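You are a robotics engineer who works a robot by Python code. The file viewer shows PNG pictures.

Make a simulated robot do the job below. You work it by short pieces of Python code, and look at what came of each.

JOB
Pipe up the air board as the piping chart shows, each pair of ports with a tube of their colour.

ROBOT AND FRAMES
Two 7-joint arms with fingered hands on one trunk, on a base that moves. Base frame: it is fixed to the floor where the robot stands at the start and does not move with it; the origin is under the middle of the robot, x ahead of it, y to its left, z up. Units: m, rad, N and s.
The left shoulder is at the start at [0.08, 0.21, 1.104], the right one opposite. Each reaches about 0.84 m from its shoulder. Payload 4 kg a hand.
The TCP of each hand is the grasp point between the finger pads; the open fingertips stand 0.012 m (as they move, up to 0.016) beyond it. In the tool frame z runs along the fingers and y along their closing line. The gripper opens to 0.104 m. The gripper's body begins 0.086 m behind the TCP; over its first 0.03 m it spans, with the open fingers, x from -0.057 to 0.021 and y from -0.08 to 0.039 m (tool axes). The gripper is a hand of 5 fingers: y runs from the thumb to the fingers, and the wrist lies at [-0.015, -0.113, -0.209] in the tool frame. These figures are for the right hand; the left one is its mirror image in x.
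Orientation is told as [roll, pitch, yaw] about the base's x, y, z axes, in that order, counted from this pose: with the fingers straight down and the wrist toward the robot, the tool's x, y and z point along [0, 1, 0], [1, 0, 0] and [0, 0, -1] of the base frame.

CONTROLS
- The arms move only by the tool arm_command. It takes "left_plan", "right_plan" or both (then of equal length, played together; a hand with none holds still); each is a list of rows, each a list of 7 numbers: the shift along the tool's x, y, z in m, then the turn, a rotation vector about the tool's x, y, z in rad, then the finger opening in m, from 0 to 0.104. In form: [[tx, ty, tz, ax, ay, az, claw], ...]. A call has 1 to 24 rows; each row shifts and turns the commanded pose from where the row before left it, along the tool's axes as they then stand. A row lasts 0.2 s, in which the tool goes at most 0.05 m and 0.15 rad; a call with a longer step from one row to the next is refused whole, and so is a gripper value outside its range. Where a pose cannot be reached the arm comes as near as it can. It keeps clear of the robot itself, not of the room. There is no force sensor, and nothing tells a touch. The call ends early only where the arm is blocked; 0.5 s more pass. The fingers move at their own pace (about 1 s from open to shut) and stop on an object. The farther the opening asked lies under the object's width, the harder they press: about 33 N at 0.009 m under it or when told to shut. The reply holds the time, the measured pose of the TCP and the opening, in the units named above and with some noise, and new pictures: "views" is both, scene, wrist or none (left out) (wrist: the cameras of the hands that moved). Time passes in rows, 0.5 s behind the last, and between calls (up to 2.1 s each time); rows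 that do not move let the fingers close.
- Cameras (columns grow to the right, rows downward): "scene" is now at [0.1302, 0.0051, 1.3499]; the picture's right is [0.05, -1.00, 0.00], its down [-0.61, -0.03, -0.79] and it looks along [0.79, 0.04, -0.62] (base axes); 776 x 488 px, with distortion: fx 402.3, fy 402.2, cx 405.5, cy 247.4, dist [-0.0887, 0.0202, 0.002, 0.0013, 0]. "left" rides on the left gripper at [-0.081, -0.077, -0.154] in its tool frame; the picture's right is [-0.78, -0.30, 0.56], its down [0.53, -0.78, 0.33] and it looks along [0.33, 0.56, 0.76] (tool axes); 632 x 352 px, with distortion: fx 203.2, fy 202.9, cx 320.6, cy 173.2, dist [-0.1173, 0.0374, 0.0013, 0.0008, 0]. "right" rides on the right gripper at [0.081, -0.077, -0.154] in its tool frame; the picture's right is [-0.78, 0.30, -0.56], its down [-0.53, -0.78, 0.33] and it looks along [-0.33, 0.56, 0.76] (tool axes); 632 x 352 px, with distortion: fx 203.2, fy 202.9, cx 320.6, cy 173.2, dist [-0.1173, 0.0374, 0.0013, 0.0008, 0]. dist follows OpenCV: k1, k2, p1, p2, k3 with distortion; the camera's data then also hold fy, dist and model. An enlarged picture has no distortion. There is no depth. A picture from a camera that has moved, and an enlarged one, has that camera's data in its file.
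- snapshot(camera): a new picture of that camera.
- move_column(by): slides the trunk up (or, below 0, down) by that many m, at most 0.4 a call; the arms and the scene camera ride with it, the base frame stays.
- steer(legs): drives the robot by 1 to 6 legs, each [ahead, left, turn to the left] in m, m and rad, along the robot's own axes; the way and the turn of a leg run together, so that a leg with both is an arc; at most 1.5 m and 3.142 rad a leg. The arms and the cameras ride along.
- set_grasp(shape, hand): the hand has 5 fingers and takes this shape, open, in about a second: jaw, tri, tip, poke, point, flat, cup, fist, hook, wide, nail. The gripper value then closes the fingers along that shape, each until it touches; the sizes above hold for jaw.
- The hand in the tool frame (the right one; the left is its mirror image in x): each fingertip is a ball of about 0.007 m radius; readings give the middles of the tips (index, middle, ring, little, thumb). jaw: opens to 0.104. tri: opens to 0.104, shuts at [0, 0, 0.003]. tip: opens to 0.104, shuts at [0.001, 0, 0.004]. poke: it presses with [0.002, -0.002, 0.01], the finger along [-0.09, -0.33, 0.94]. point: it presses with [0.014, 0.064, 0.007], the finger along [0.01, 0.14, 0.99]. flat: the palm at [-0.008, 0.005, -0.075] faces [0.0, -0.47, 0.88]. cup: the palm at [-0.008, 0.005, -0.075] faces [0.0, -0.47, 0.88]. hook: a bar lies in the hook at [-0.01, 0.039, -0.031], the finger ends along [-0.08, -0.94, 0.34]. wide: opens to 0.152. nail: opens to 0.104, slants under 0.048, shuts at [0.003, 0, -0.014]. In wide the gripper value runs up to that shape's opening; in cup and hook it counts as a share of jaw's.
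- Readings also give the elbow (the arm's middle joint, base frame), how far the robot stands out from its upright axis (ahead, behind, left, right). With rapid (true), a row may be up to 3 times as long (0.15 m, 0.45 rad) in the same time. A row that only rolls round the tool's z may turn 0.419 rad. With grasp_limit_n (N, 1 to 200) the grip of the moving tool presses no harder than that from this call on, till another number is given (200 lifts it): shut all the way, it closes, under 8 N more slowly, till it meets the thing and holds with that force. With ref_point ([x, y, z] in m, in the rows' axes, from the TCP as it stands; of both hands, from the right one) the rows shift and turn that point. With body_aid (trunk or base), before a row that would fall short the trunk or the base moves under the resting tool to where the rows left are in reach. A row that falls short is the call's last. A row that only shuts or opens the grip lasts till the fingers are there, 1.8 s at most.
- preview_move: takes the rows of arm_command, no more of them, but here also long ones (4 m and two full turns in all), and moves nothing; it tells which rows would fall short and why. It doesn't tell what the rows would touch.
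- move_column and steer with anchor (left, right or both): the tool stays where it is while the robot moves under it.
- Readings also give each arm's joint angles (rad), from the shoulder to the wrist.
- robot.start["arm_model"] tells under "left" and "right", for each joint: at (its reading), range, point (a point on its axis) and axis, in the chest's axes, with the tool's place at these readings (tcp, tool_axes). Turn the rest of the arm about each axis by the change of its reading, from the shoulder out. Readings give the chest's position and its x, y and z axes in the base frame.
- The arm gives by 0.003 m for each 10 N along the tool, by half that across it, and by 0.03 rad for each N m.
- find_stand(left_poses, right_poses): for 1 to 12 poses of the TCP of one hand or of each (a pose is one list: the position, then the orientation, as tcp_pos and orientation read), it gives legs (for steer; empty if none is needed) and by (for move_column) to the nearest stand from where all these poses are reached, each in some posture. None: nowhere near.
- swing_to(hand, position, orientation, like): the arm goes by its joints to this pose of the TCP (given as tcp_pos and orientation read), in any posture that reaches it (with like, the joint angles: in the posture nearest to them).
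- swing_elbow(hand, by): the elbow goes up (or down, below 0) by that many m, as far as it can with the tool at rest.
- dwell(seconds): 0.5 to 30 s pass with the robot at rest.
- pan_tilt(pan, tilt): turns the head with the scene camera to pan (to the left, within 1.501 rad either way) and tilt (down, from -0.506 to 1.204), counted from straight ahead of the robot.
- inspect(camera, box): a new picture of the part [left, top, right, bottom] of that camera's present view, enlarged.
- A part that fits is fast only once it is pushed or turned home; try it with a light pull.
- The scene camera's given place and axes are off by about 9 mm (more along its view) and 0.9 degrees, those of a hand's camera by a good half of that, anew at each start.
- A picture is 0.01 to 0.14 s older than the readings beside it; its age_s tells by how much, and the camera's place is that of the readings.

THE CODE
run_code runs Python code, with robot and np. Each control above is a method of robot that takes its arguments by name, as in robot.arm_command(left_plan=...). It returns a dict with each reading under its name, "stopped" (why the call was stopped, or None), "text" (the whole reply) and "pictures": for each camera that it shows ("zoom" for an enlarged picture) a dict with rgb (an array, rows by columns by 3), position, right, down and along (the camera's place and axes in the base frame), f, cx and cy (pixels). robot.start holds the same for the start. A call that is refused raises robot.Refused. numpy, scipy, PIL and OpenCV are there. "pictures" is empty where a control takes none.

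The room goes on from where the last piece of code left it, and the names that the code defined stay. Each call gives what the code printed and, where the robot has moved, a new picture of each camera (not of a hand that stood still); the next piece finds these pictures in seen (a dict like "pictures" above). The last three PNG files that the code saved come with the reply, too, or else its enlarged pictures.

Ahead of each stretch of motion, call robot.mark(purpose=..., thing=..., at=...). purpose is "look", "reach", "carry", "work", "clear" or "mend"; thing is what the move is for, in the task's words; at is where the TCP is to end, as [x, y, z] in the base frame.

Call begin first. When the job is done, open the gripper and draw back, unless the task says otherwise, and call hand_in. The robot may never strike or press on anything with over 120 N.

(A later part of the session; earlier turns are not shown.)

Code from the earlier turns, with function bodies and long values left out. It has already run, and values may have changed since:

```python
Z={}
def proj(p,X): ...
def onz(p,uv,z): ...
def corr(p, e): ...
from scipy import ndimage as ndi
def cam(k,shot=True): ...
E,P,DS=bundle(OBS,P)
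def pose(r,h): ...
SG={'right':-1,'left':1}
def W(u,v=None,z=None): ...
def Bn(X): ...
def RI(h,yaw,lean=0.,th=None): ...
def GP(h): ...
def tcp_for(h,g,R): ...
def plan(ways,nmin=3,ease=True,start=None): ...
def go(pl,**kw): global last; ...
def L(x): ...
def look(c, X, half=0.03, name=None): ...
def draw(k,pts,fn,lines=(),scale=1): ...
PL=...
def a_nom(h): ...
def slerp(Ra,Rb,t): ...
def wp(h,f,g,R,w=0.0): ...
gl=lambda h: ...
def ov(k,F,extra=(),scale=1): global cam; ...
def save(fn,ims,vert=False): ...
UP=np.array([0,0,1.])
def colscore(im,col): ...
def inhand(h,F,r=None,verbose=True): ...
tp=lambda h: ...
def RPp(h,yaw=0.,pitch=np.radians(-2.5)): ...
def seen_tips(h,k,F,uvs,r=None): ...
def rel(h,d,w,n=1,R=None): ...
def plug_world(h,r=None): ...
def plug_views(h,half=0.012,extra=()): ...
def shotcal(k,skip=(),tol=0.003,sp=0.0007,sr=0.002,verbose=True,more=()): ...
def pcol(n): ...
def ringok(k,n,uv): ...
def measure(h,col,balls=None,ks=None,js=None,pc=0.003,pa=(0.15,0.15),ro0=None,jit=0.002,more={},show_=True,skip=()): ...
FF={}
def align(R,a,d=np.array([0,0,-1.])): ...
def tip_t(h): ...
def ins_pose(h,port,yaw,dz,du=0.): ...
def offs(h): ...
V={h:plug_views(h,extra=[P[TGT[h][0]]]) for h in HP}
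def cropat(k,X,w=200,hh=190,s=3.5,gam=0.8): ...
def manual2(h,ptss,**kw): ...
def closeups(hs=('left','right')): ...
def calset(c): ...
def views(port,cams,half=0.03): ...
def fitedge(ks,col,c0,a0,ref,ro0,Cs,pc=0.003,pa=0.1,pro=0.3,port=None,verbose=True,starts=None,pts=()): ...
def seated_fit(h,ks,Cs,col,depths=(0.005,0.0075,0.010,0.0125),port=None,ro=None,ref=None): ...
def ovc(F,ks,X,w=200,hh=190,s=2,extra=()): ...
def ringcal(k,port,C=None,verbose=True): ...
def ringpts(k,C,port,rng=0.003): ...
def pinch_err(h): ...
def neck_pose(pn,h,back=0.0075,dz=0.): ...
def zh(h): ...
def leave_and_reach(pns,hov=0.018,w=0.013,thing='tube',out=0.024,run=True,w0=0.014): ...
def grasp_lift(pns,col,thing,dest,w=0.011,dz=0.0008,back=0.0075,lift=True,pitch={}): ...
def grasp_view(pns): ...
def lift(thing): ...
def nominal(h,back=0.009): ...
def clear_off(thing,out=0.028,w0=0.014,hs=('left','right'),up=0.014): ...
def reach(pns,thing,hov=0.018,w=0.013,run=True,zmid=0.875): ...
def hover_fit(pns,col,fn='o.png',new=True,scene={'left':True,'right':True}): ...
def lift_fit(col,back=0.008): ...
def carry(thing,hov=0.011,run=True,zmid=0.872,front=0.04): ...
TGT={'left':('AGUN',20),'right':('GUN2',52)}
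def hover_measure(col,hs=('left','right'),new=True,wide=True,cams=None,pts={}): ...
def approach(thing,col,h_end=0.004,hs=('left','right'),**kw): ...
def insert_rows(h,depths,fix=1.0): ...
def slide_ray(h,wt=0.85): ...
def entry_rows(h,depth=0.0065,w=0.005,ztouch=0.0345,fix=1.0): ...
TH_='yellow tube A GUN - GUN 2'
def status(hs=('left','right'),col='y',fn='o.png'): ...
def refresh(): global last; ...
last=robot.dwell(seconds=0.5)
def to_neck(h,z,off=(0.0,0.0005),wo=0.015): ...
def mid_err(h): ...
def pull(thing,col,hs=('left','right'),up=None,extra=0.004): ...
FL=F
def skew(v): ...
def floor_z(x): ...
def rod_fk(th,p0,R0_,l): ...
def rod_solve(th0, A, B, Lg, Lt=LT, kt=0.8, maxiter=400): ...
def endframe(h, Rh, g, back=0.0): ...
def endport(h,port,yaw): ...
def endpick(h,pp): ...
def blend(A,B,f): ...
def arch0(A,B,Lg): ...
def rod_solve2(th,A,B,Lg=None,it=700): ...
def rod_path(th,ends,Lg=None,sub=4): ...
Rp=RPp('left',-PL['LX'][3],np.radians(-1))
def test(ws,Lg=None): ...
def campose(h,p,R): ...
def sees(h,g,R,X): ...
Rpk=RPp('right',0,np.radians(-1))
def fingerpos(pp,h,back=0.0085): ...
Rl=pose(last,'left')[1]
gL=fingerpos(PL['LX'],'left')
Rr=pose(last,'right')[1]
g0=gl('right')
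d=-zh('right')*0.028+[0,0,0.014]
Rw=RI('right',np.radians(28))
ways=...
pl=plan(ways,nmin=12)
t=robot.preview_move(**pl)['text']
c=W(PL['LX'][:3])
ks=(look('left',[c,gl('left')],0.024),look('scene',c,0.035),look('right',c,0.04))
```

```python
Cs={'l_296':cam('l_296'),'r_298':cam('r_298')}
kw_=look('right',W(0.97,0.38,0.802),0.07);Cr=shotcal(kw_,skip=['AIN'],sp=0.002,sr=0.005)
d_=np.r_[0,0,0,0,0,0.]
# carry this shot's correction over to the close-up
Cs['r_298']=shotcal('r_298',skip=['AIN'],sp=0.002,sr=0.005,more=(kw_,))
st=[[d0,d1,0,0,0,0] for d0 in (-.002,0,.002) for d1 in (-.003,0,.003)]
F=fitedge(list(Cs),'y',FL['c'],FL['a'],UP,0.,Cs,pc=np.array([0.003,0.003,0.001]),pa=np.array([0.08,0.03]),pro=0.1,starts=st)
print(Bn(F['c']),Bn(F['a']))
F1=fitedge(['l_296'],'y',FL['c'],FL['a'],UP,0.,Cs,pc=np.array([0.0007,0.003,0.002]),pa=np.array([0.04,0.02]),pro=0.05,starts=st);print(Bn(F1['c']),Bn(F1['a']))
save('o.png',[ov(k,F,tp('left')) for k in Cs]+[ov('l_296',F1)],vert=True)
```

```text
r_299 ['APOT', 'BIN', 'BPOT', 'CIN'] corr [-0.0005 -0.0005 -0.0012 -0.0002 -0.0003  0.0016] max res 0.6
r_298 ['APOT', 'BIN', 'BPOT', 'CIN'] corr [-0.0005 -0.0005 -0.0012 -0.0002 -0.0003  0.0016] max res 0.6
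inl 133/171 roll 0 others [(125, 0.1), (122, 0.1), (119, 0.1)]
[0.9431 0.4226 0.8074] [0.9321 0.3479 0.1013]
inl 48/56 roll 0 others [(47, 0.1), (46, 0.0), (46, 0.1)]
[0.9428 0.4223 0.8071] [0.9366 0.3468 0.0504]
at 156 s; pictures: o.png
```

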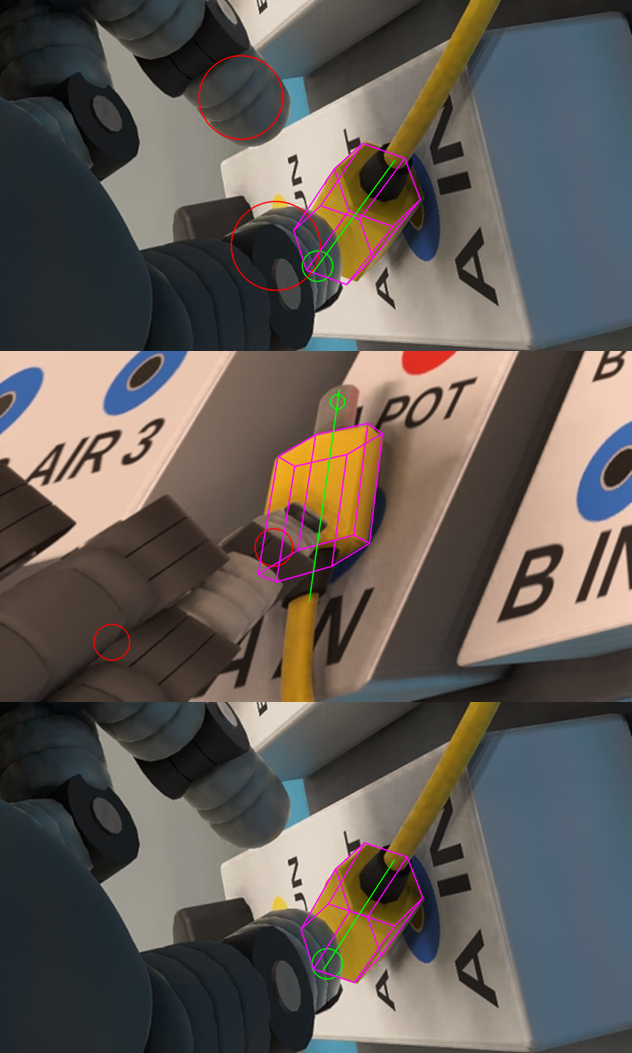

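```python
PL['LX']=np.array([0.943,0.4224,0.8082,np.arctan2(0.934,0.350)])
Rp=RPp('left',-PL['LX'][3],np.radians(-1));g=fingerpos(PL['LX'],'left')+[0,0,0.0006]
pl=plan({'left':[wp('left',0.45,g+[0,0,0.010],Rp,0.012),wp('left',1.0,g,Rp,0.012)]},nmin=4)
pl['left_plan']+=[[0,0,0,0,0,0,0.0]]*2
robot.mark(purpose='mend',thing=TH_+' (loose plug)',at=L(tcp_for('left',g,Rp)))
go(pl,grasp_limit_n=5);print('off target',Bn(gl('left')-g)*1000)
ks=(look('left',gl('left'),0.026),look('right',gl('left')+W(0.012,0.004,0),0.035))
save('o.png',[draw(k,tp('left'),None,[],1) for k in ks],vert=True);print(ks)
```

```text
t 157.8 stopped None
left pinch [0.9337 0.4191 0.8086] ori [ 44.3  -1.  -69.4] w 0.0 q [-0.204, 0.49, -0.014, 1.503, 0.25, -1.044, -1.272] tips [-0.0012, 0.008, 0.0046] [-0.0005, -0.0084, 0.0037]
right pinch [0.9738 0.1094 0.8762] ori [ 46.4  -0.1 -28.1] w 0.0128 q [-0.119, 0.773, 0.672, 1.374, 0.243, -1.295, 0.22] tips [0.001, 0.014, 0.0039] [-0.0003, -0.015, 0.0032]
chest [0.3055 0.3518 1.1046]
off target [-1.365  -0.3406 -0.1541]
('l_300', 'r_301')
at 158 s; pictures: scene, left, o.png
```

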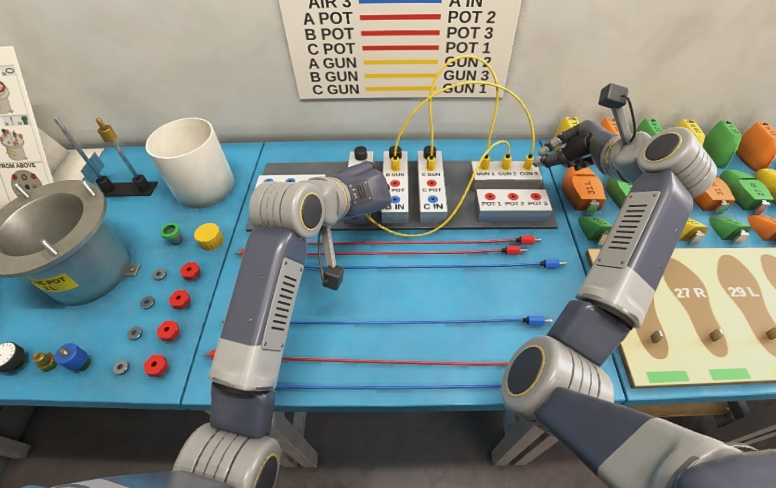

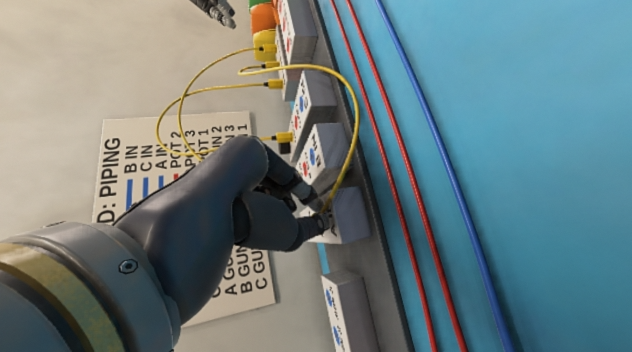

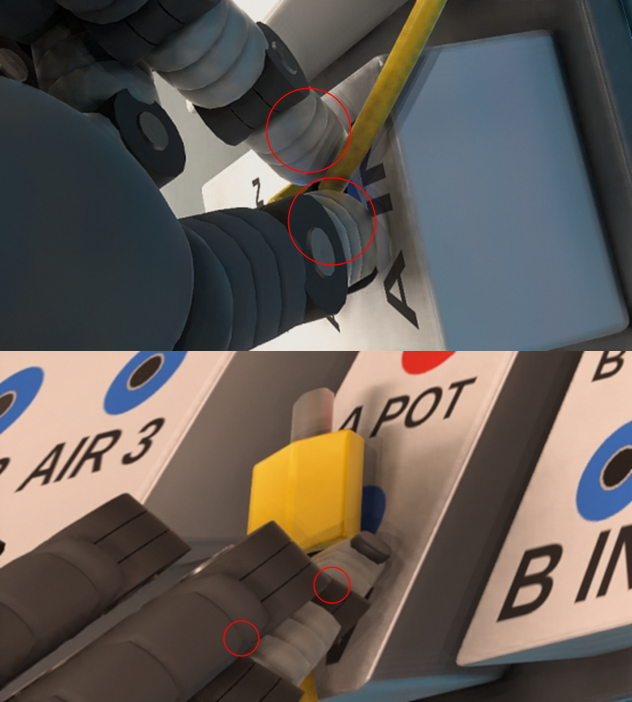

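```python
robot.mark(purpose='carry',thing=TH_,at=L(np.array(last['left_tcp_pos'])+[0,0,0.024]))
go({'left_plan':rel('left',[0,0,0.004],0.0)+rel('left',[-0.001,-0.001,0.02],0.0,3)})
nominal('left',0.009);c,a=plug_world('left')
k=look('right',c+a*0.012,0.035);kw_=look('right',W(0.97,0.38,0.802),0.07)
Cs={k:shotcal(k,sp=0.002,sr=0.005,more=(kw_,))}
ref=pose(last,'left')[1]@(np.cross([0,1.,0],a_nom('left')))
st=[[d0,0,0,da,db,0] for d0 in (-.003,0,.003) for da in (-.2,0,.2) for db in (-.15,0,.15)]
F=fitedge([k],'y',c,a,ref,0.05,Cs,pc=np.array([0.003,0.002,0.0007]),pa=np.array([0.2,0.15]),pro=0.3,starts=st);inhand('left',F)
k2=look('left',gl('left'),0.03)
save('o.png',[ov(k,F,tp('left')),Z[k2]['rgb']],vert=True)
```

```text
t 159.2 stopped None
left pinch [0.9328 0.4203 0.8316] ori [ 44.2  -1.  -69.4] w 0.0 q [-0.204, 0.527, -0.017, 1.539, 0.237, -1.117, -1.248] tips [-0.0023, 0.0036, 0.0038] [0.0004, -0.01, 0.0041]
right pinch [0.974  0.1096 0.8762] ori [ 46.4  -0.1 -28.1] w 0.0128 q [-0.119, 0.773, 0.672, 1.374, 0.243, -1.295, 0.22] tips [0.001, 0.014, 0.0039] [-0.0003, -0.015, 0.0032]
chest [0.306  0.352  1.1046]
r_302 ['AIN', 'AIR2', 'AIN', 'APOT', 'BIN', 'BPOT', 'CIN', 'CPOT'] corr [-0.0003 -0.001  -0.0022  0.0004  0.001   0.0001] max res 1.1
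inl 145/153 roll -4 others [(132, 0.3), (123, 4.5), (123, 4.4)]
left pivot -5.5 side -1.1 roll -4 tips (along,up,side) mm [[-2.7, -7.3, -7.6], [-0.5, -5.4, -21.1]]
at 159 s; pictures: scene, left, o.png
```

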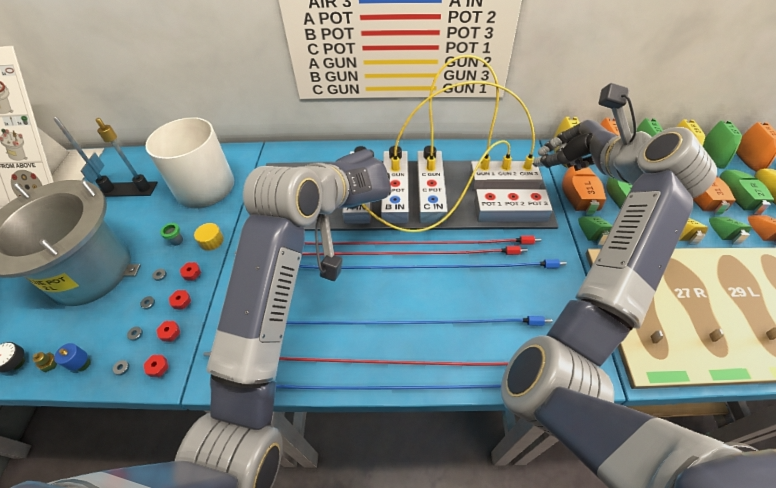

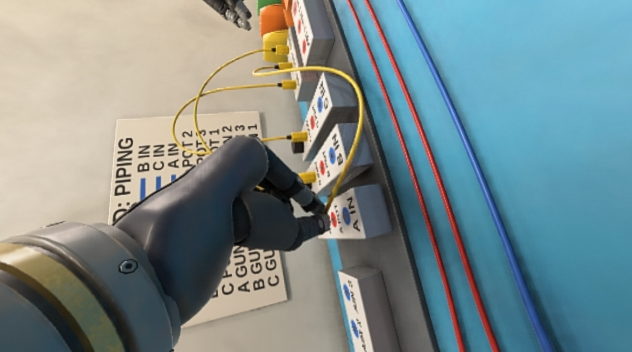

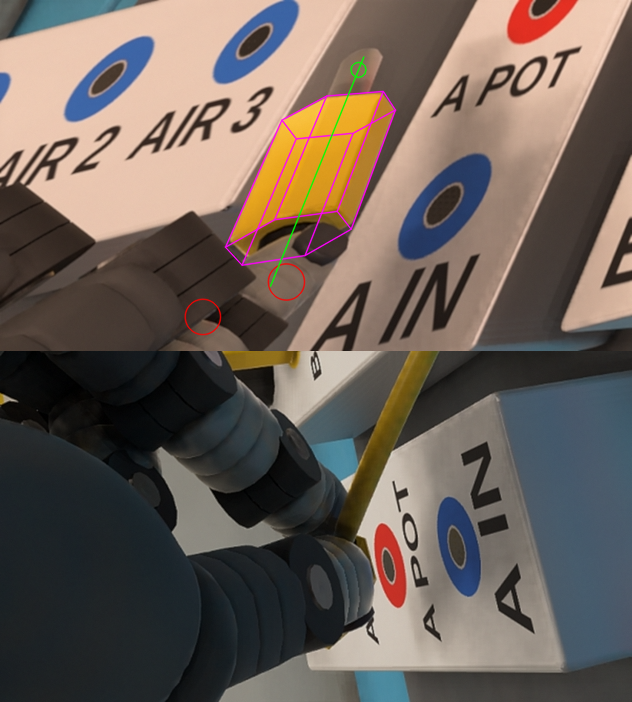

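```python
FF['left']=F;V['left']=(k,)
slide_ray('left',1.0)
nominal('left',0.0075)
TGT['left']=('AGUN',20)
p1,R1=ins_pose('left','AGUN',20,0.014);R0c=pose(last,'left')[1];g1=Bn(p1+R1@GP('left'))
ways={'left':[wp('left',0.42,W(0.945,0.42,0.925),slerp(R0c,R1,0.5)),wp('left',0.75,W(0.995,0.412,0.935),slerp(R0c,R1,0.93)),(1.0,p1,R1,0.)]}
pl=plan(ways,nmin=14)
t=robot.preview_move(**pl)['text'];print(len(pl['left_plan']),t[:t.find('left fingertips')])
```

```text
slide 0.018927629696314563
left pivot -5.5 side -1.1 roll -4 tips (along,up,side) mm [[-12.0, 1.9, 6.2], [-9.8, 3.7, -7.4]]
  >> left AGUN tip offset mm [-55.46  13.55  21.58] axis tilt deg [53. 21.]
Traceback (most recent call last):
  File "code118", line 8, in <module>
    t=robot.preview_move(**pl)['text'];print(len(pl['left_plan']),t[:t.find('left fingertips')])
      ~~~~~~~~~~~~~~~~~~^^^^^^
Refused: the rows must be a list of 1 to 24 entries
at 159 s; pictures: none, as the robot has not moved
```

```python
nominal('left',0.010)
p1,R1=ins_pose('left','AGUN',20,0.014)
ways={'left':[wp('left',0.43,W(0.945,0.42,0.925),slerp(R0c,R1,0.48)),wp('left',0.76,W(0.995,0.412,0.935),slerp(R0c,R1,0.86)),(1.0,p1,R1,0.)]}
pl=plan(ways,nmin=14);print(len(pl['left_plan']))
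t=robot.preview_move(**pl)['text'];print(t[:t.find('left fingertips')])
if t.startswith('every'):
    robot.mark(purpose='carry',thing=TH_,at=L(p1));go(pl)
    CAMS={'left':('scene','right'),'right':('scene','left')}
    hover_measure('y',hs=('left',))
```

```text
23
every row is in reach

t 164.3 stopped None
left pinch [1.0303 0.4298 0.8631] ori [-46.    0.1  20. ] w 0.0 q [-0.344, 0.895, 0.602, 1.077, 0.115, -1.04, 0.344] tips [-0.0014, 0.0009, 0.0031] [0.0013, -0.007, 0.0038]
right pinch [0.974  0.1096 0.8763] ori [ 46.4  -0.1 -28.1] w 0.0128 q [-0.119, 0.773, 0.672, 1.377, 0.243, -1.299, 0.222] tips [0.001, 0.014, 0.0039] [-0.0003, -0.015, 0.0032]
chest [0.3056 0.3526 1.1032]
s_305 ring pts 74 / 72 shift mm [-0.1  -0.25]
r_306 ring pts 74 / 72 shift mm [-0.51 -0.13]
inl 0/0 roll 3 others [(0, 0.0), (0, 0.0), (0, 0.0)]
left pivot -0.0 side -0.0 roll 3 tips (along,up,side) mm [[-10.9, 2.2, 0.9], [-8.5, 3.5, -7.0]]
  >> left AGUN tip offset mm [-0.2   0.86 14.17] axis tilt deg [-0.1  0. ]
at 166 s; pictures: scene, left, o.png
```

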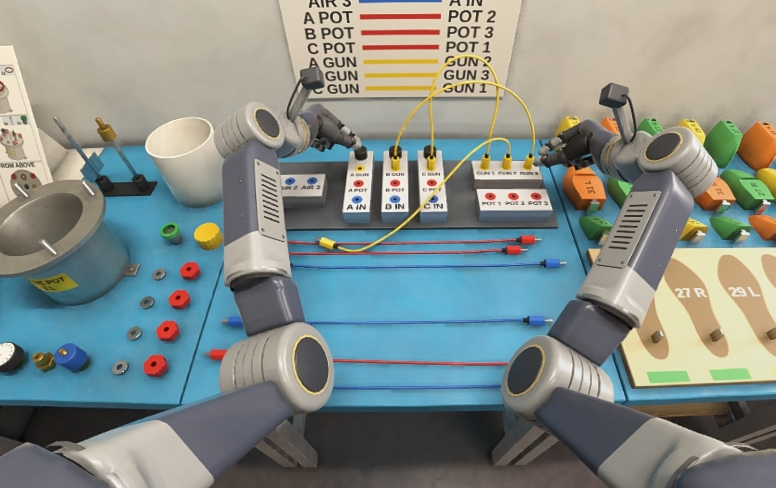

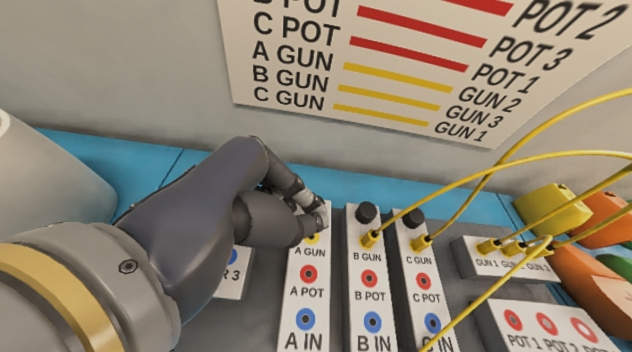

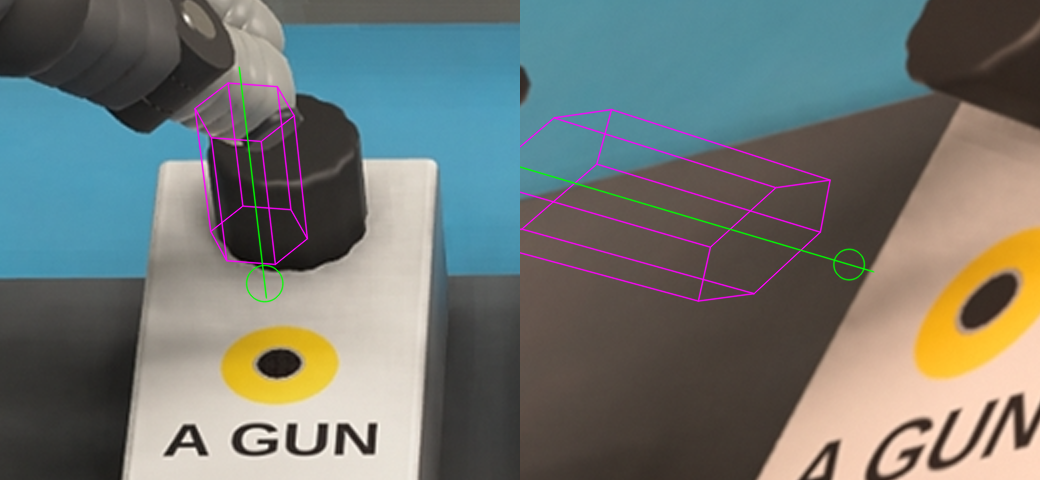

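```python
full=robot.snapshot(camera='scene')['pictures']['scene'];Cf=corr(full,E['s'])
c0=onz(Cf,np.array([333,245.]),0.768);print(Bn(c0))
ks=(look('scene',c0,0.035),look('scene',W(0.9,0.35,0.77),0.16))
save('o.png',[Z[k]['rgb'] for k in ks],vert=True);print(ks)
```

```text
[0.8704 0.4663 0.768 ]
('s_307', 's_308')
at 169 s; pictures: o.png
```

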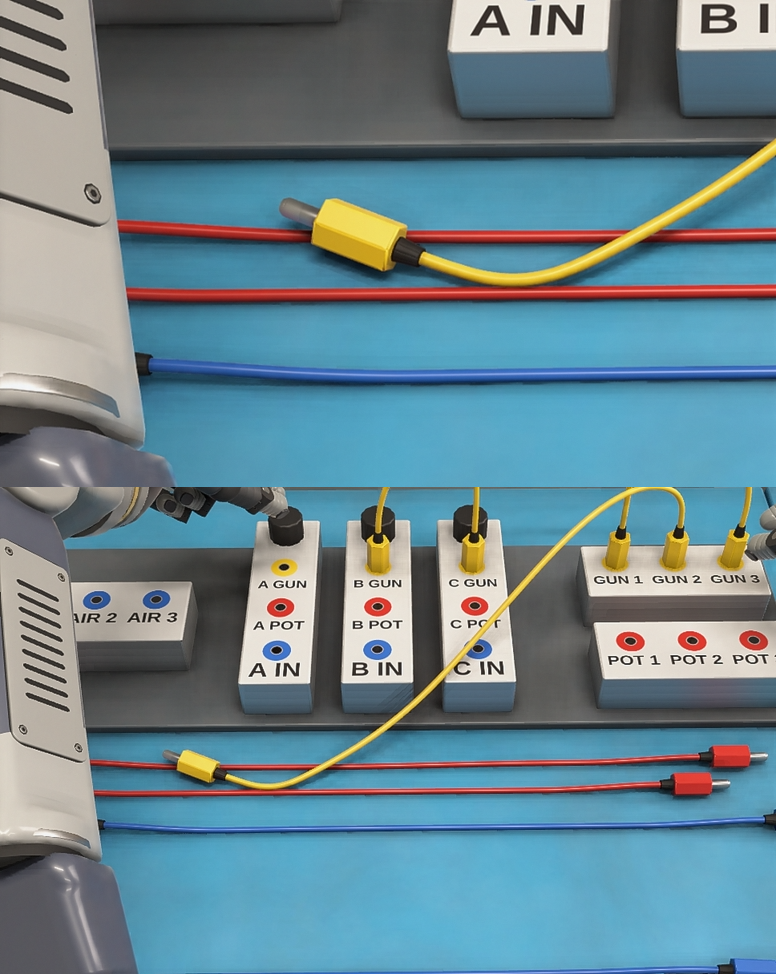

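```python
k='s_307';Cs={k:cam(k)}
c0=onz(Cs[k],np.array([398,249.]),0.768);t0=onz(Cs[k],np.array([283,207.]),0.773);print(Bn(c0),Bn(t0),np.linalg.norm(t0-c0))
a0=(t0-c0)/np.linalg.norm(t0-c0)
st=[[0,0,0,0,db,r] for db in (-.15,0,.15) for r in (-0.35,0,0.35)]
F=fitedge([k],'y',c0,a0,UP,0.,Cs,pc=np.array([0.003,0.003,0.0008]),pa=np.array([0.15,0.15]),pro=1.0,starts=st);print(Bn(F['c']),Bn(F['a']));FL=F
fr=robot.snapshot(camera='right')['pictures']['right'];print(proj(corr(fr,E['r']),c0))
fl=robot.snapshot(camera='left')['pictures']['left'];print(proj(corr(fl,E['l']),c0))
save('o.png',[ov(k,F,scale=2)[250:700,400:1100]])
for uv in ((150,229),(440,236),(700,236),(150,295),(440,294),(700,293)): print(Bn(onz(Cs[k],np.array(uv,float),0.763)))
```

```text
[0.8687 0.4643 0.768 ] [0.8809 0.4987 0.773 ] 0.0368954460512025
inl 105/108 roll 12 others [(85, 16.6), (84, 16.0), (83, 16.4)]
[0.8547 0.4603 0.7858] [0.2586 0.9286 0.2661]
[-18.9951 477.8049]
[250.4315 434.2041]
[0.8811 0.5402 0.763 ]
[0.8775 0.4533 0.763 ]
[0.8766 0.3758 0.763 ]
[0.8563 0.5362 0.763 ]
[0.8558 0.4514 0.763 ]
[0.8553 0.3754 0.763 ]
at 171 s; pictures: o.png
```

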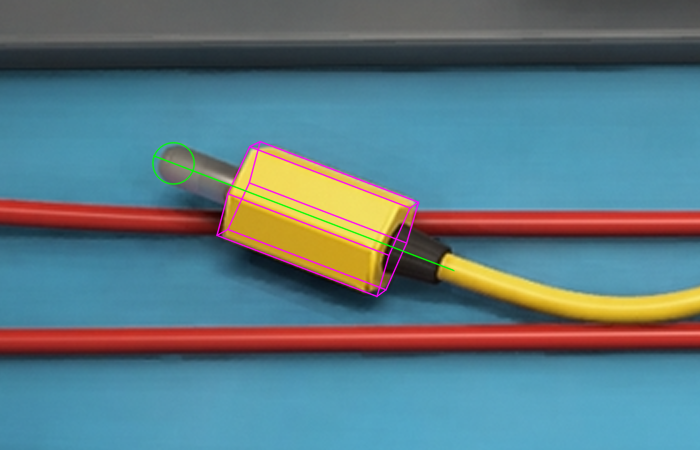

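```python
PL['LX']=np.array([0.8687,0.4643,0.7685,np.radians(19)])
Rp=RPp('left',-PL['LX'][3],np.radians(-1));gL=fingerpos(PL['LX'],'left',0.007);Rl=pose(last,'left')[1];g0=gl('left')
mid=Bn(g0*0.42+gL*0.58);mid[2]=0.86;mid[1]+=0.008
ways={'left':[wp('left',0.56,W(mid),slerp(Rl,Rp,0.58),0.012),wp('left',1.0,gL+[0,0,0.019],Rp,0.012)]}
pl=plan(ways,nmin=12);t=robot.preview_move(**pl)['text'];print(len(pl['left_plan']),t[:t.find('left fingertips')])
if t.startswith('every'):
    robot.mark(purpose='mend',thing=TH_+' (dropped plug)',at=L(ways['left'][-1][1]));go(pl)
    c=W(PL['LX'][:3]);ks=(look('left',[c,gl('left')],0.024),look('scene',c+W(0,0.01,0),0.03))
    save('o.png',[draw(k,tp('left'),None,[],1) for k in ks],vert=True);print(ks)
```

```text
15 every row is in reach

t 176.6 stopped None
left pinch [0.8662 0.4558 0.7858] ori [ 44.3  -1.1 -19. ] w 0.013 q [-0.506, 0.44, -0.059, 1.492, -0.757, -1.328, -0.079] tips [-0.0009, 0.0123, 0.0038] [0.0001, -0.014, 0.0025]
right pinch [0.9741 0.1094 0.8761] ori [ 46.4  -0.1 -28.1] w 0.0128 q [-0.119, 0.775, 0.672, 1.374, 0.241, -1.297, 0.222] tips [0.001, 0.014, 0.0039] [-0.0003, -0.015, 0.0032]
chest [0.3041 0.3525 1.1033]
('l_309', 's_310')
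at 177 s; pictures: scene, left, o.png
```

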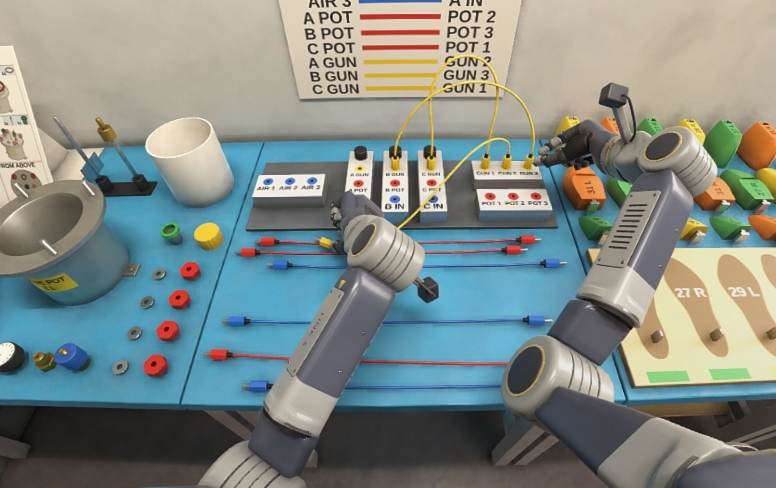

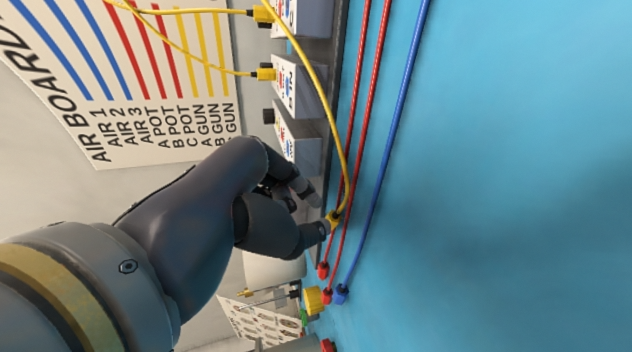

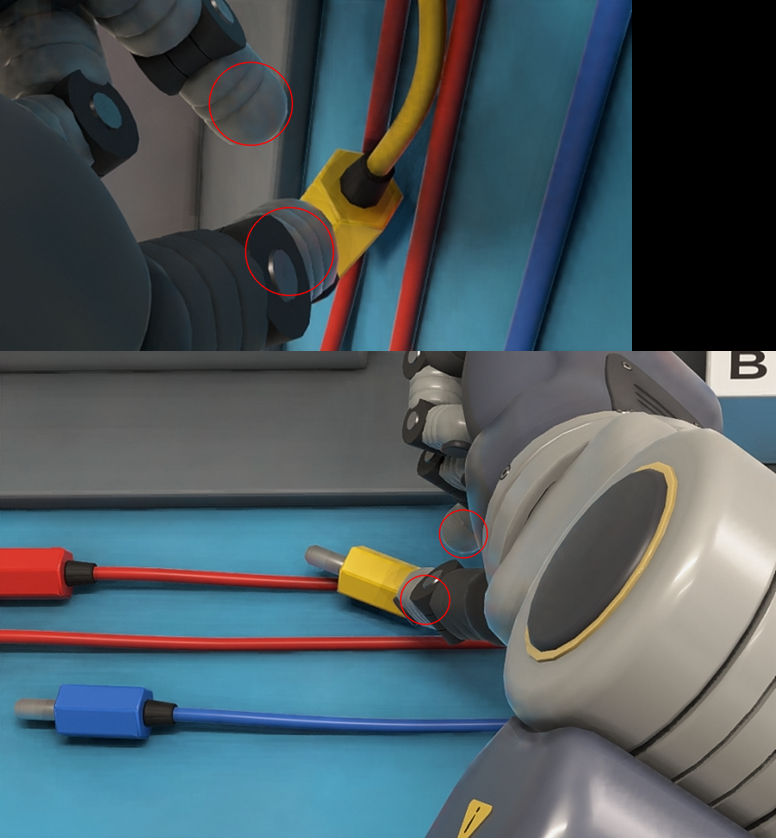

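```python
Cs={'s_307':cam('s_307'),'l_309':cam('l_309')}
c0=W(0.8687,0.4643,0.7685);a0=W(0.31,0.93,0.17);a0/=np.linalg.norm(a0)
st=[[0,d1,d2,0,0,r] for d1 in (-.0015,0,.0015) for d2 in (-.0015,0,.0015) for r in (0,0.3)]
F=fitedge(list(Cs),'y',c0,a0,UP,0.,Cs,pc=np.array([0.003,0.003,0.002]),pa=np.array([0.15,0.15]),pro=1.0,starts=st);print(Bn(F['c']),Bn(F['a']));FL=F
save('o.png',[ov('l_309',F,tp('left')),ov('s_307',F)[100:400]],vert=True)
# the other plugs on the left are in view now: note their places
k=look('scene',W(0.85,0.575,0.7675),0.06);print(k)
save('l.png',[Z[k]['rgb']])
```

```text
inl 131/151 roll 15 others [(130, 0.1), (129, 0.0), (127, 0.0)]
[0.8678 0.4644 0.7695] [0.3228 0.9293 0.1794]
s_311
at 177 s; pictures: o.png, l.png
```

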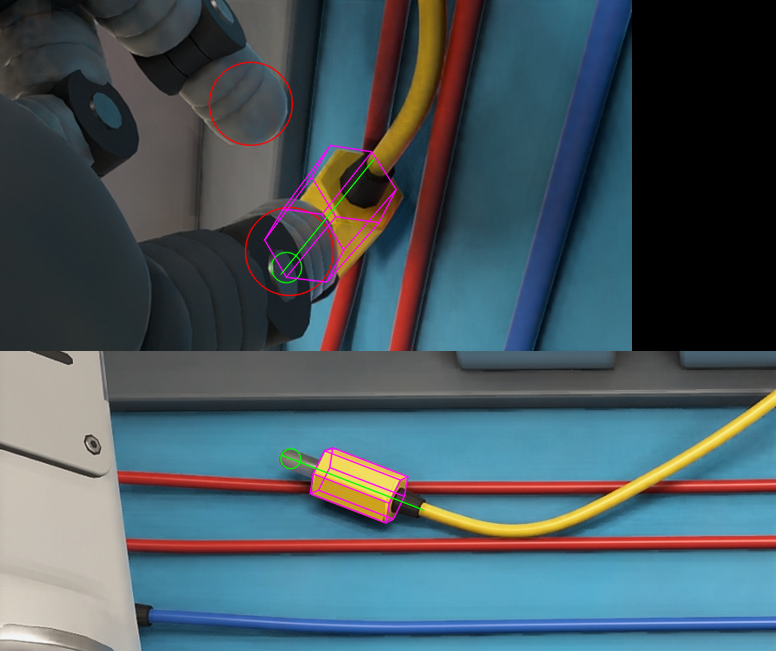

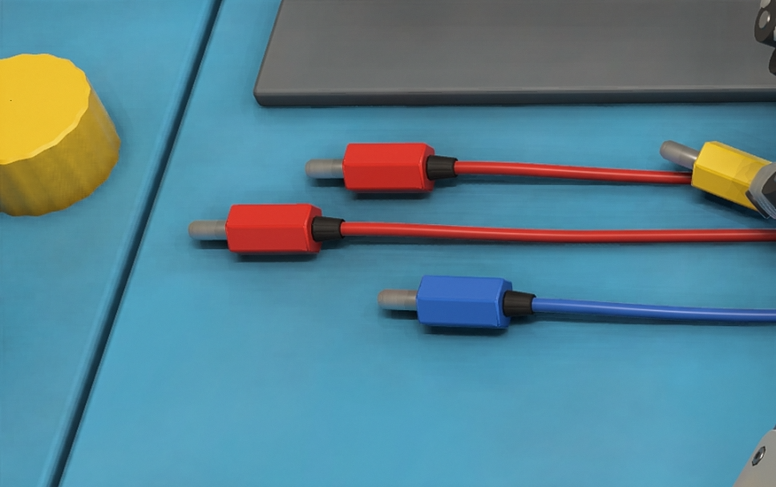

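```python
st=[[0,d1,d2,0,0,r] for d1 in (-.0015,0,.0015) for d2 in (-.0015,0,.0015) for r in (0,0.2)]
F1=fitedge(['l_309'],'y',FL['c'],FL['a'],UP,0.2,Cs,pc=np.array([0.0005,0.003,0.003]),pa=np.array([0.03,0.03]),pro=0.3,starts=st)
o=Cs['l_309']['position'];d=F1['c']-o;t=((FL['c']-o)@FL['a'])/(d@FL['a']);cc=o+d*t;print(Bn(F1['c']),Bn(cc),Bn(F1['a']),t)
for uv in ((396,10),(385,90),(374,140),(465,10),(447,110),(432,190),(420,260)): print(uv,Bn(onz(Cs['l_309'],np.array(uv,float),0.763)))
save('o.png',[ov('l_309',dict(F1,c=cc),tp('left'),scale=2)])
```

```text
inl 46/50 roll 16 others [(45, 0.2), (45, 0.1), (44, 0.0)]
[0.8667 0.4647 0.7684] [0.867  0.465  0.7683] [0.3194 0.927  0.1965] 1.0018665076462545
(396, 10) [0.8744 0.4336 0.763 ]
(385, 90) [0.8739 0.4502 0.763 ]
(374, 140) [0.875  0.4626 0.763 ]
(465, 10) [0.8544 0.4189 0.763 ]
(447, 110) [0.854  0.4373 0.763 ]
(432, 190) [0.8537 0.4539 0.763 ]
(420, 260) [0.8532 0.4694 0.763 ]
at 177 s; pictures: o.png
```

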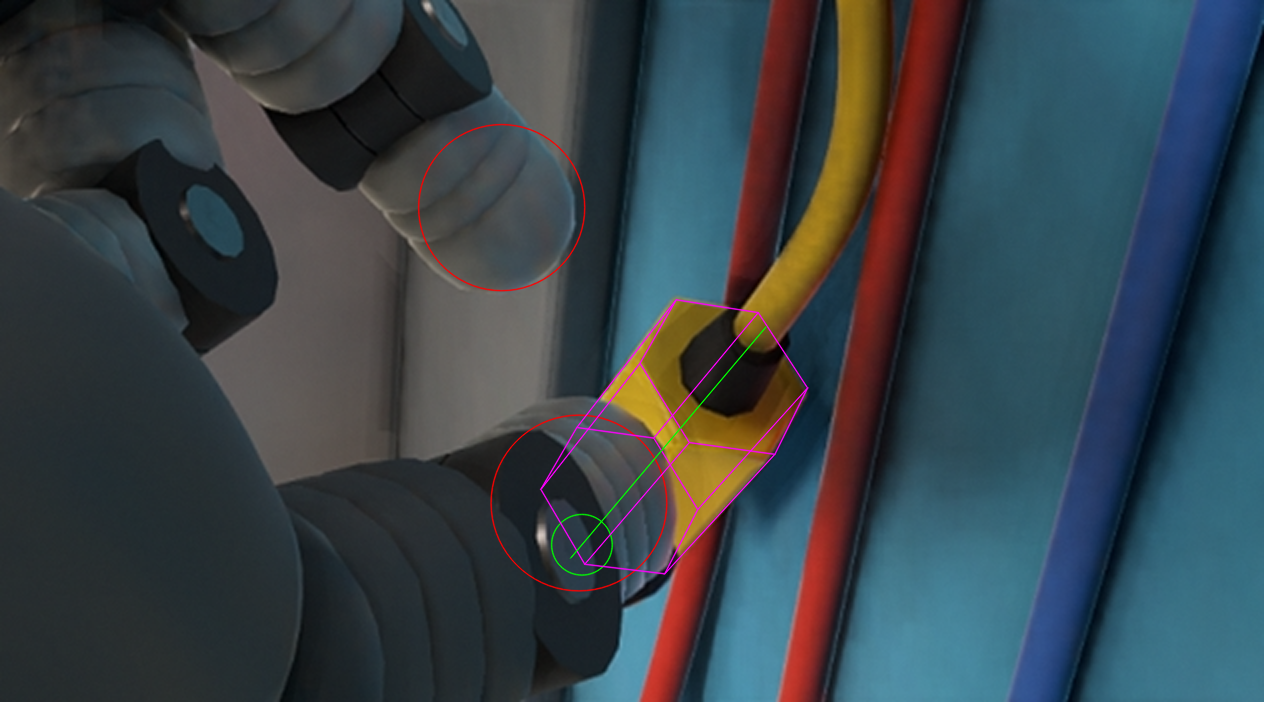

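```python
PL['LX']=np.array([0.8672,0.4648,0.7683,np.radians(19)])
aX=W(0.32,0.928,0.19);g=W(PL['LX'][:3])-aX*0.0072+[0,0,0.0008]
Rp=RPp('left',-PL['LX'][3],np.radians(-1))
pl=plan({'left':[wp('left',0.45,g+[0,0,0.011],Rp,0.006),wp('left',1.0,g,Rp,0.006)]},nmin=5)
for r_ in pl['left_plan']: r_[6]=0.006
pl['left_plan']+=[[0,0,0,0,0,0,0.0]]*2
robot.mark(purpose='mend',thing=TH_+' (dropped plug)',at=L(tcp_for('left',g,Rp)))
go(pl,grasp_limit_n=5);print('off target',Bn(gl('left')-g)*1000)
ks=(look('left',gl('left'),0.022),look('scene',gl('left')+W(0.004,0.012,0),0.03))
save('o.png',[draw(k,tp('left'),None,[],1) for k in ks],vert=True);print(ks)
```

```text
t 178.7 stopped None
left pinch [0.8644 0.4579 0.7695] ori [ 43.8  -1.2 -19.1] w 0.0031 q [-0.499, 0.41, -0.059, 1.477, -0.757, -1.288, -0.049] tips [-0.0011, 0.0068, 0.0044] [0.0004, -0.0065, 0.0021]
right pinch [0.9739 0.1092 0.8761] ori [ 46.4  -0.1 -28.1] w 0.0128 q [-0.119, 0.775, 0.672, 1.374, 0.241, -1.295, 0.22] tips [0.001, 0.014, 0.0039] [-0.0003, -0.015, 0.0032]
chest [0.3037 0.3523 1.1033]
off target [-0.5439 -0.2141  1.7975]
('l_312', 's_313')
at 179 s; pictures: scene, left, o.png
```

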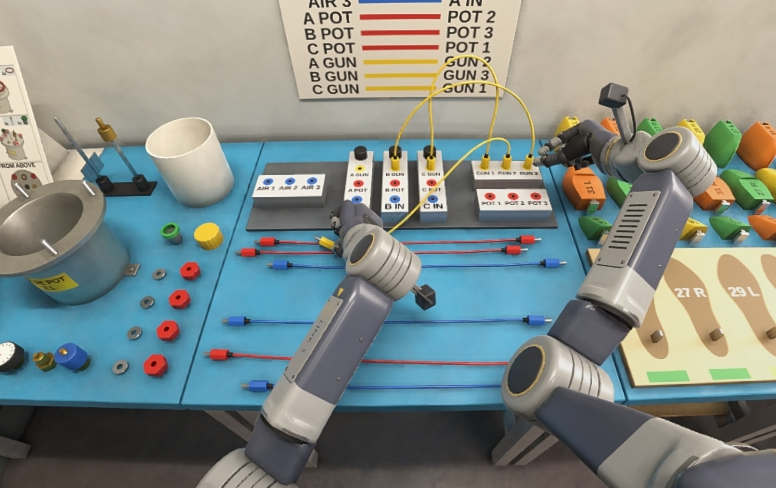

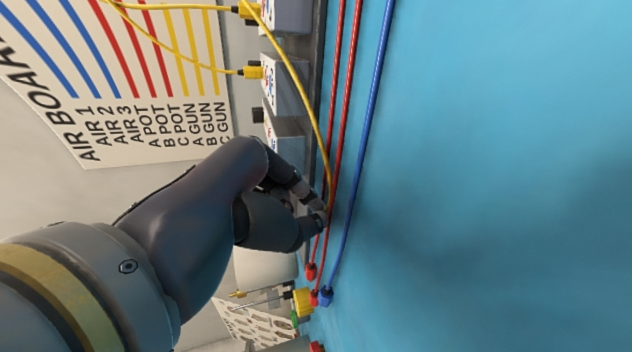

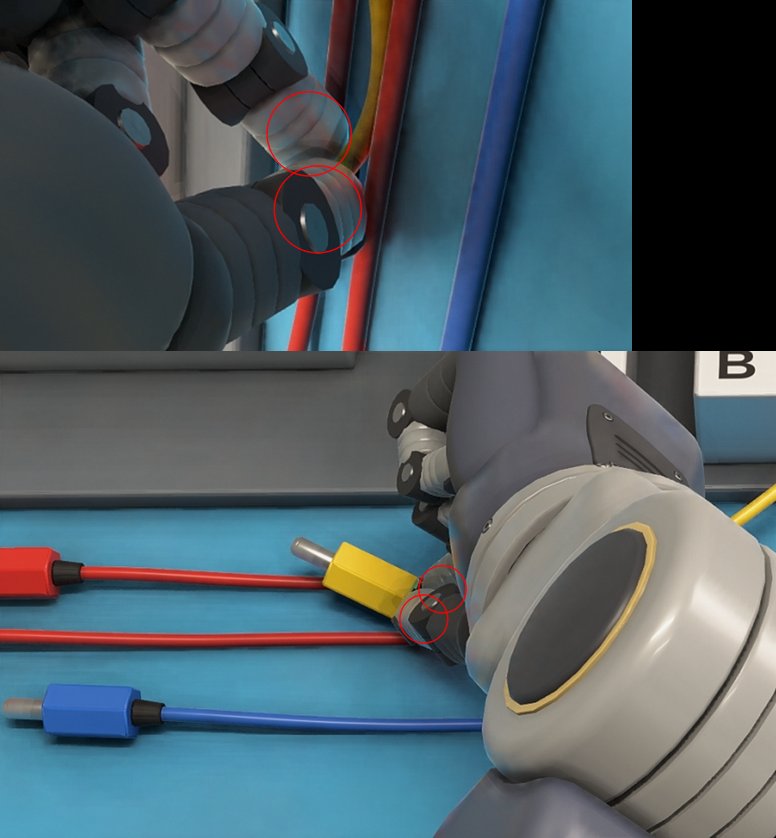

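```python
robot.mark(purpose='carry',thing=TH_,at=L(np.array(last['left_tcp_pos'])+[0,0,0.02]))
go({'left_plan':rel('left',[0,0,0.004],0.0)+rel('left',[0,-0.002,0.016],0.0,3)})
ks=(look('left',gl('left'),0.022),look('scene',gl('left')+W(0.004,0.012,-0.005),0.03))
save('o.png',[draw(k,tp('left'),None,[],1) for k in ks],vert=True);print(ks)
```

```text
t 180.0 stopped None
left pinch [0.8663 0.4556 0.7883] ori [ 43.8  -1.2 -19.1] w 0.0 q [-0.501, 0.44, -0.059, 1.506, -0.745, -1.333, -0.087] tips [-0.0027, 0.0023, 0.0041] [-0.0004, -0.0063, 0.0032]
right pinch [0.974  0.1093 0.8762] ori [ 46.4  -0.1 -28.1] w 0.0128 q [-0.119, 0.775, 0.672, 1.374, 0.241, -1.297, 0.222] tips [0.001, 0.014, 0.0039] [-0.0003, -0.015, 0.0032]
chest [0.304  0.3524 1.1033]
('l_314', 's_315')
at 181 s; pictures: scene, left, o.png
```

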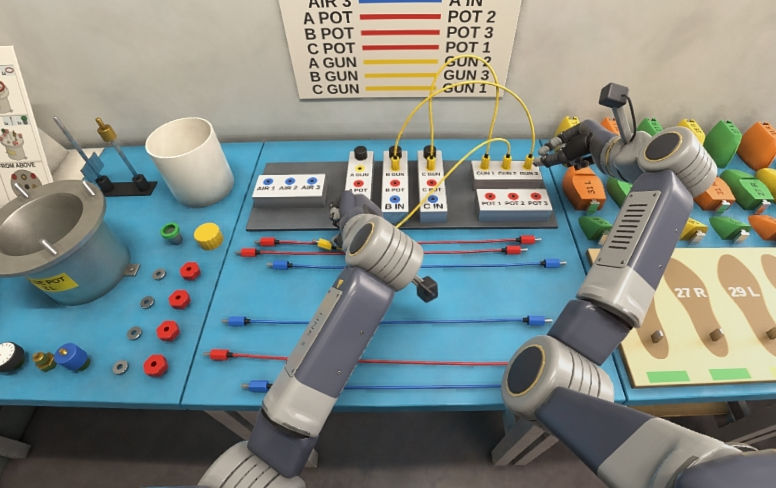

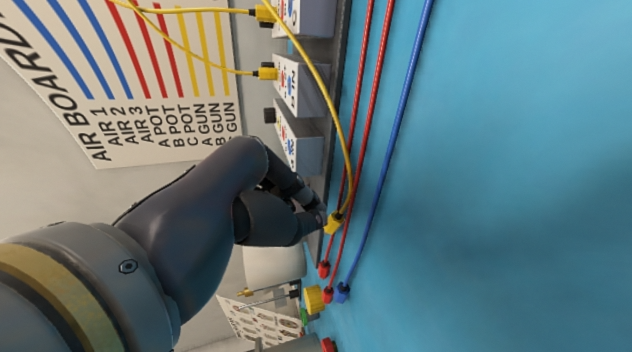

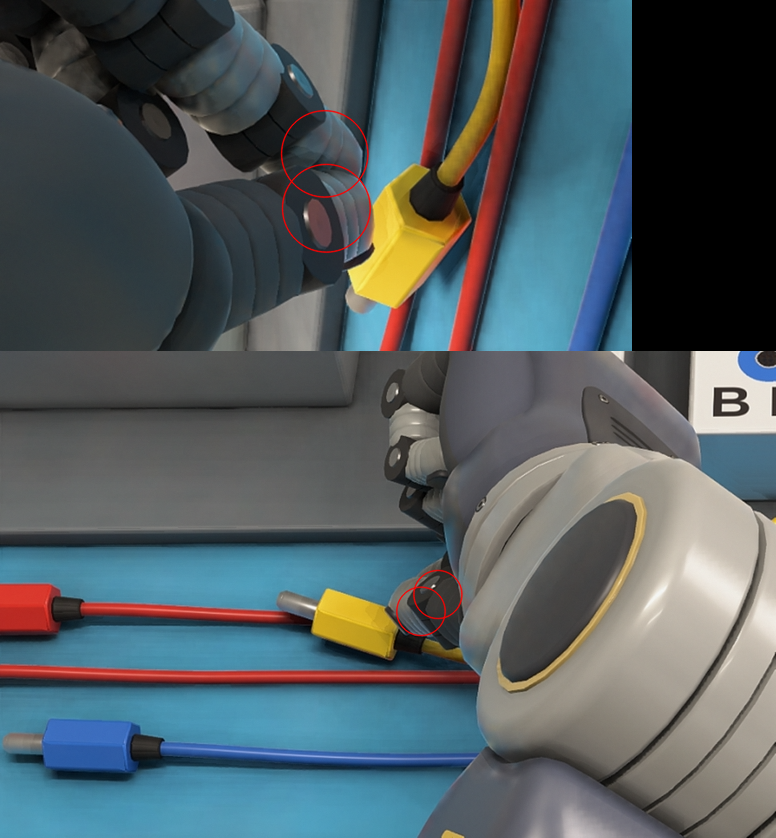

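```python
kl=look('left',[W(0.865,0.46,0.767),W(0.92,0.35,0.80)],0.015);ksn=look('scene',W(0.9,0.39,0.78),0.07)
def ymask(k,col='y'): return ndi.gaussian_filter(colscore(Z[k]['rgb'],col),1.0)
M1=ymask('s_308');M2=ymask(kl);C1=cam('s_308');C2=cam(kl)
from scipy.ndimage import distance_transform_edt as edt
D2=edt(M2>0.5)
pts=[]
for x in range(232,470,12):
    col_=M1[130:320,x];y=np.argmax(col_)+130;w=np.clip(M1[y-7:y+8,x]-0.3,0,None);y=(w@np.arange(y-7,y+8))/w.sum()
    zs=np.arange(0.76,0.86,0.0002);X=np.array([onz(C1,np.array([x,y]),z) for z in zs]);uv=proj(C2,X)
    v=ndi.map_coordinates(D2,[uv[:,1],uv[:,0]],order=1,cval=0)
    if v.max()>1: i=np.argmax(v);pts.append(Bn(X[i]));print(x,round(y,1),Bn(X[i]),round(v.max(),1))
pts=np.array(pts)
save('o.png',[draw(kl,[(W(p),0.002,(255,0,255)) for p in pts],None,[],1),draw(ksn,[(W(p),0.002,(255,0,255)) for p in pts],None,[],1)],vert=True)
```

```text
232 292.0 [0.8546 0.4509 0.7792] 4.3
244 296.1 [0.8661 0.4465 0.76  ] 3.1
256 299.3 [0.8621 0.4382 0.7616] 3.4
268 300.4 [0.8601 0.43   0.763 ] 4.0
280 298.9 [0.8605 0.4222 0.7638] 4.1
292 295.2 [0.8626 0.4144 0.765 ] 4.9
304 289.4 [0.8662 0.4066 0.7664] 5.0
316 282.3 [0.8721 0.399  0.7664] 4.6
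328 277.8 [0.8734 0.391  0.7694] 4.0
340 270.0 [0.8786 0.3832 0.771 ] 4.0
352 262.7 [0.8822 0.3753 0.774 ] 5.2
364 254.8 [0.8869 0.3674 0.7764] 5.0
376 245.0 [0.8931 0.3594 0.779 ] 5.0
388 237.4 [0.896  0.3515 0.7832] 4.5
400 228.1 [0.8457 0.3437 0.8496] 5.0
412 217.8 [0.9054 0.3356 0.7918] 5.3
at 184 s; pictures: o.png
```

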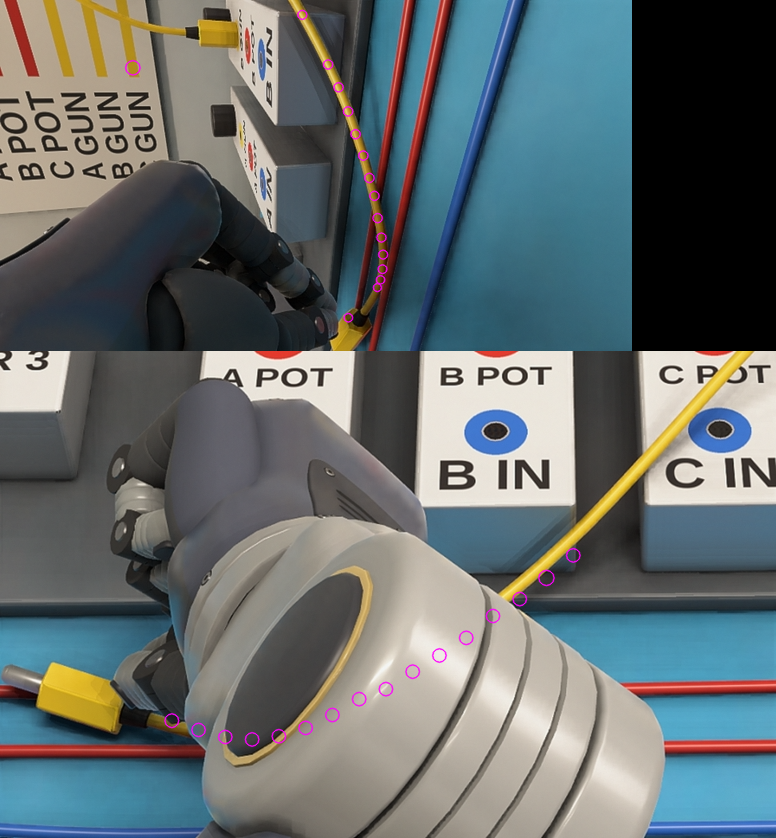

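```python
Cs={'s_315':cam('s_315'),'l_314':cam('l_314')}
c0=onz(Cs['s_315'],np.array([392,285.]),0.768);print(Bn(c0));a0=W(0.27,0.95,0.15);a0/=np.linalg.norm(a0)
st=[[0,d1,d2,0,0,r] for d1 in (-.0015,0,.0015) for d2 in (-.0015,0,.0015) for r in (-0.3,0,0.3)]
F=fitedge(list(Cs),'y',c0,a0,UP,0.,Cs,pc=np.array([0.003,0.003,0.002]),pa=np.array([0.15,0.15]),pro=1.0,starts=st);print(Bn(F['c']),Bn(F['a']));FL=F
F1=fitedge(['l_314'],'y',FL['c'],FL['a'],UP,FL['ro'],Cs,pc=np.array([0.0005,0.003,0.003]),pa=np.array([0.05,0.05]),pro=0.3,starts=st)
o=Cs['l_314']['position'];d=F1['c']-o;t=((FL['c']-o)@FL['a'])/(d@FL['a']);cc=o+d*t;print(Bn(cc),Bn(F1['a']),t)
print('stem',Bn(FL['c']+FL['a']*0.032),Bn(cc+F1['a']*0.032))
save('o.png',[ov('l_314',F),ov('l_314',dict(F1,c=cc)),ov('s_315',F)[150:400]],vert=True)
```

```text
[0.8674 0.4694 0.768 ]
inl 113/154 roll 1 others [(113, 0.0), (113, 0.0), (113, 0.0)]
[0.8678 0.4684 0.7664] [0.2522 0.9447 0.2096]
inl 58/73 roll 2 others [(46, 0.5), (45, 0.5), (45, 0.5)]
[0.8674 0.4685 0.7663] [0.2621 0.941  0.214 ] 0.995623173511394
stem [0.8758 0.4986 0.7731] [0.8758 0.4986 0.7731]
at 184 s; pictures: o.png
```

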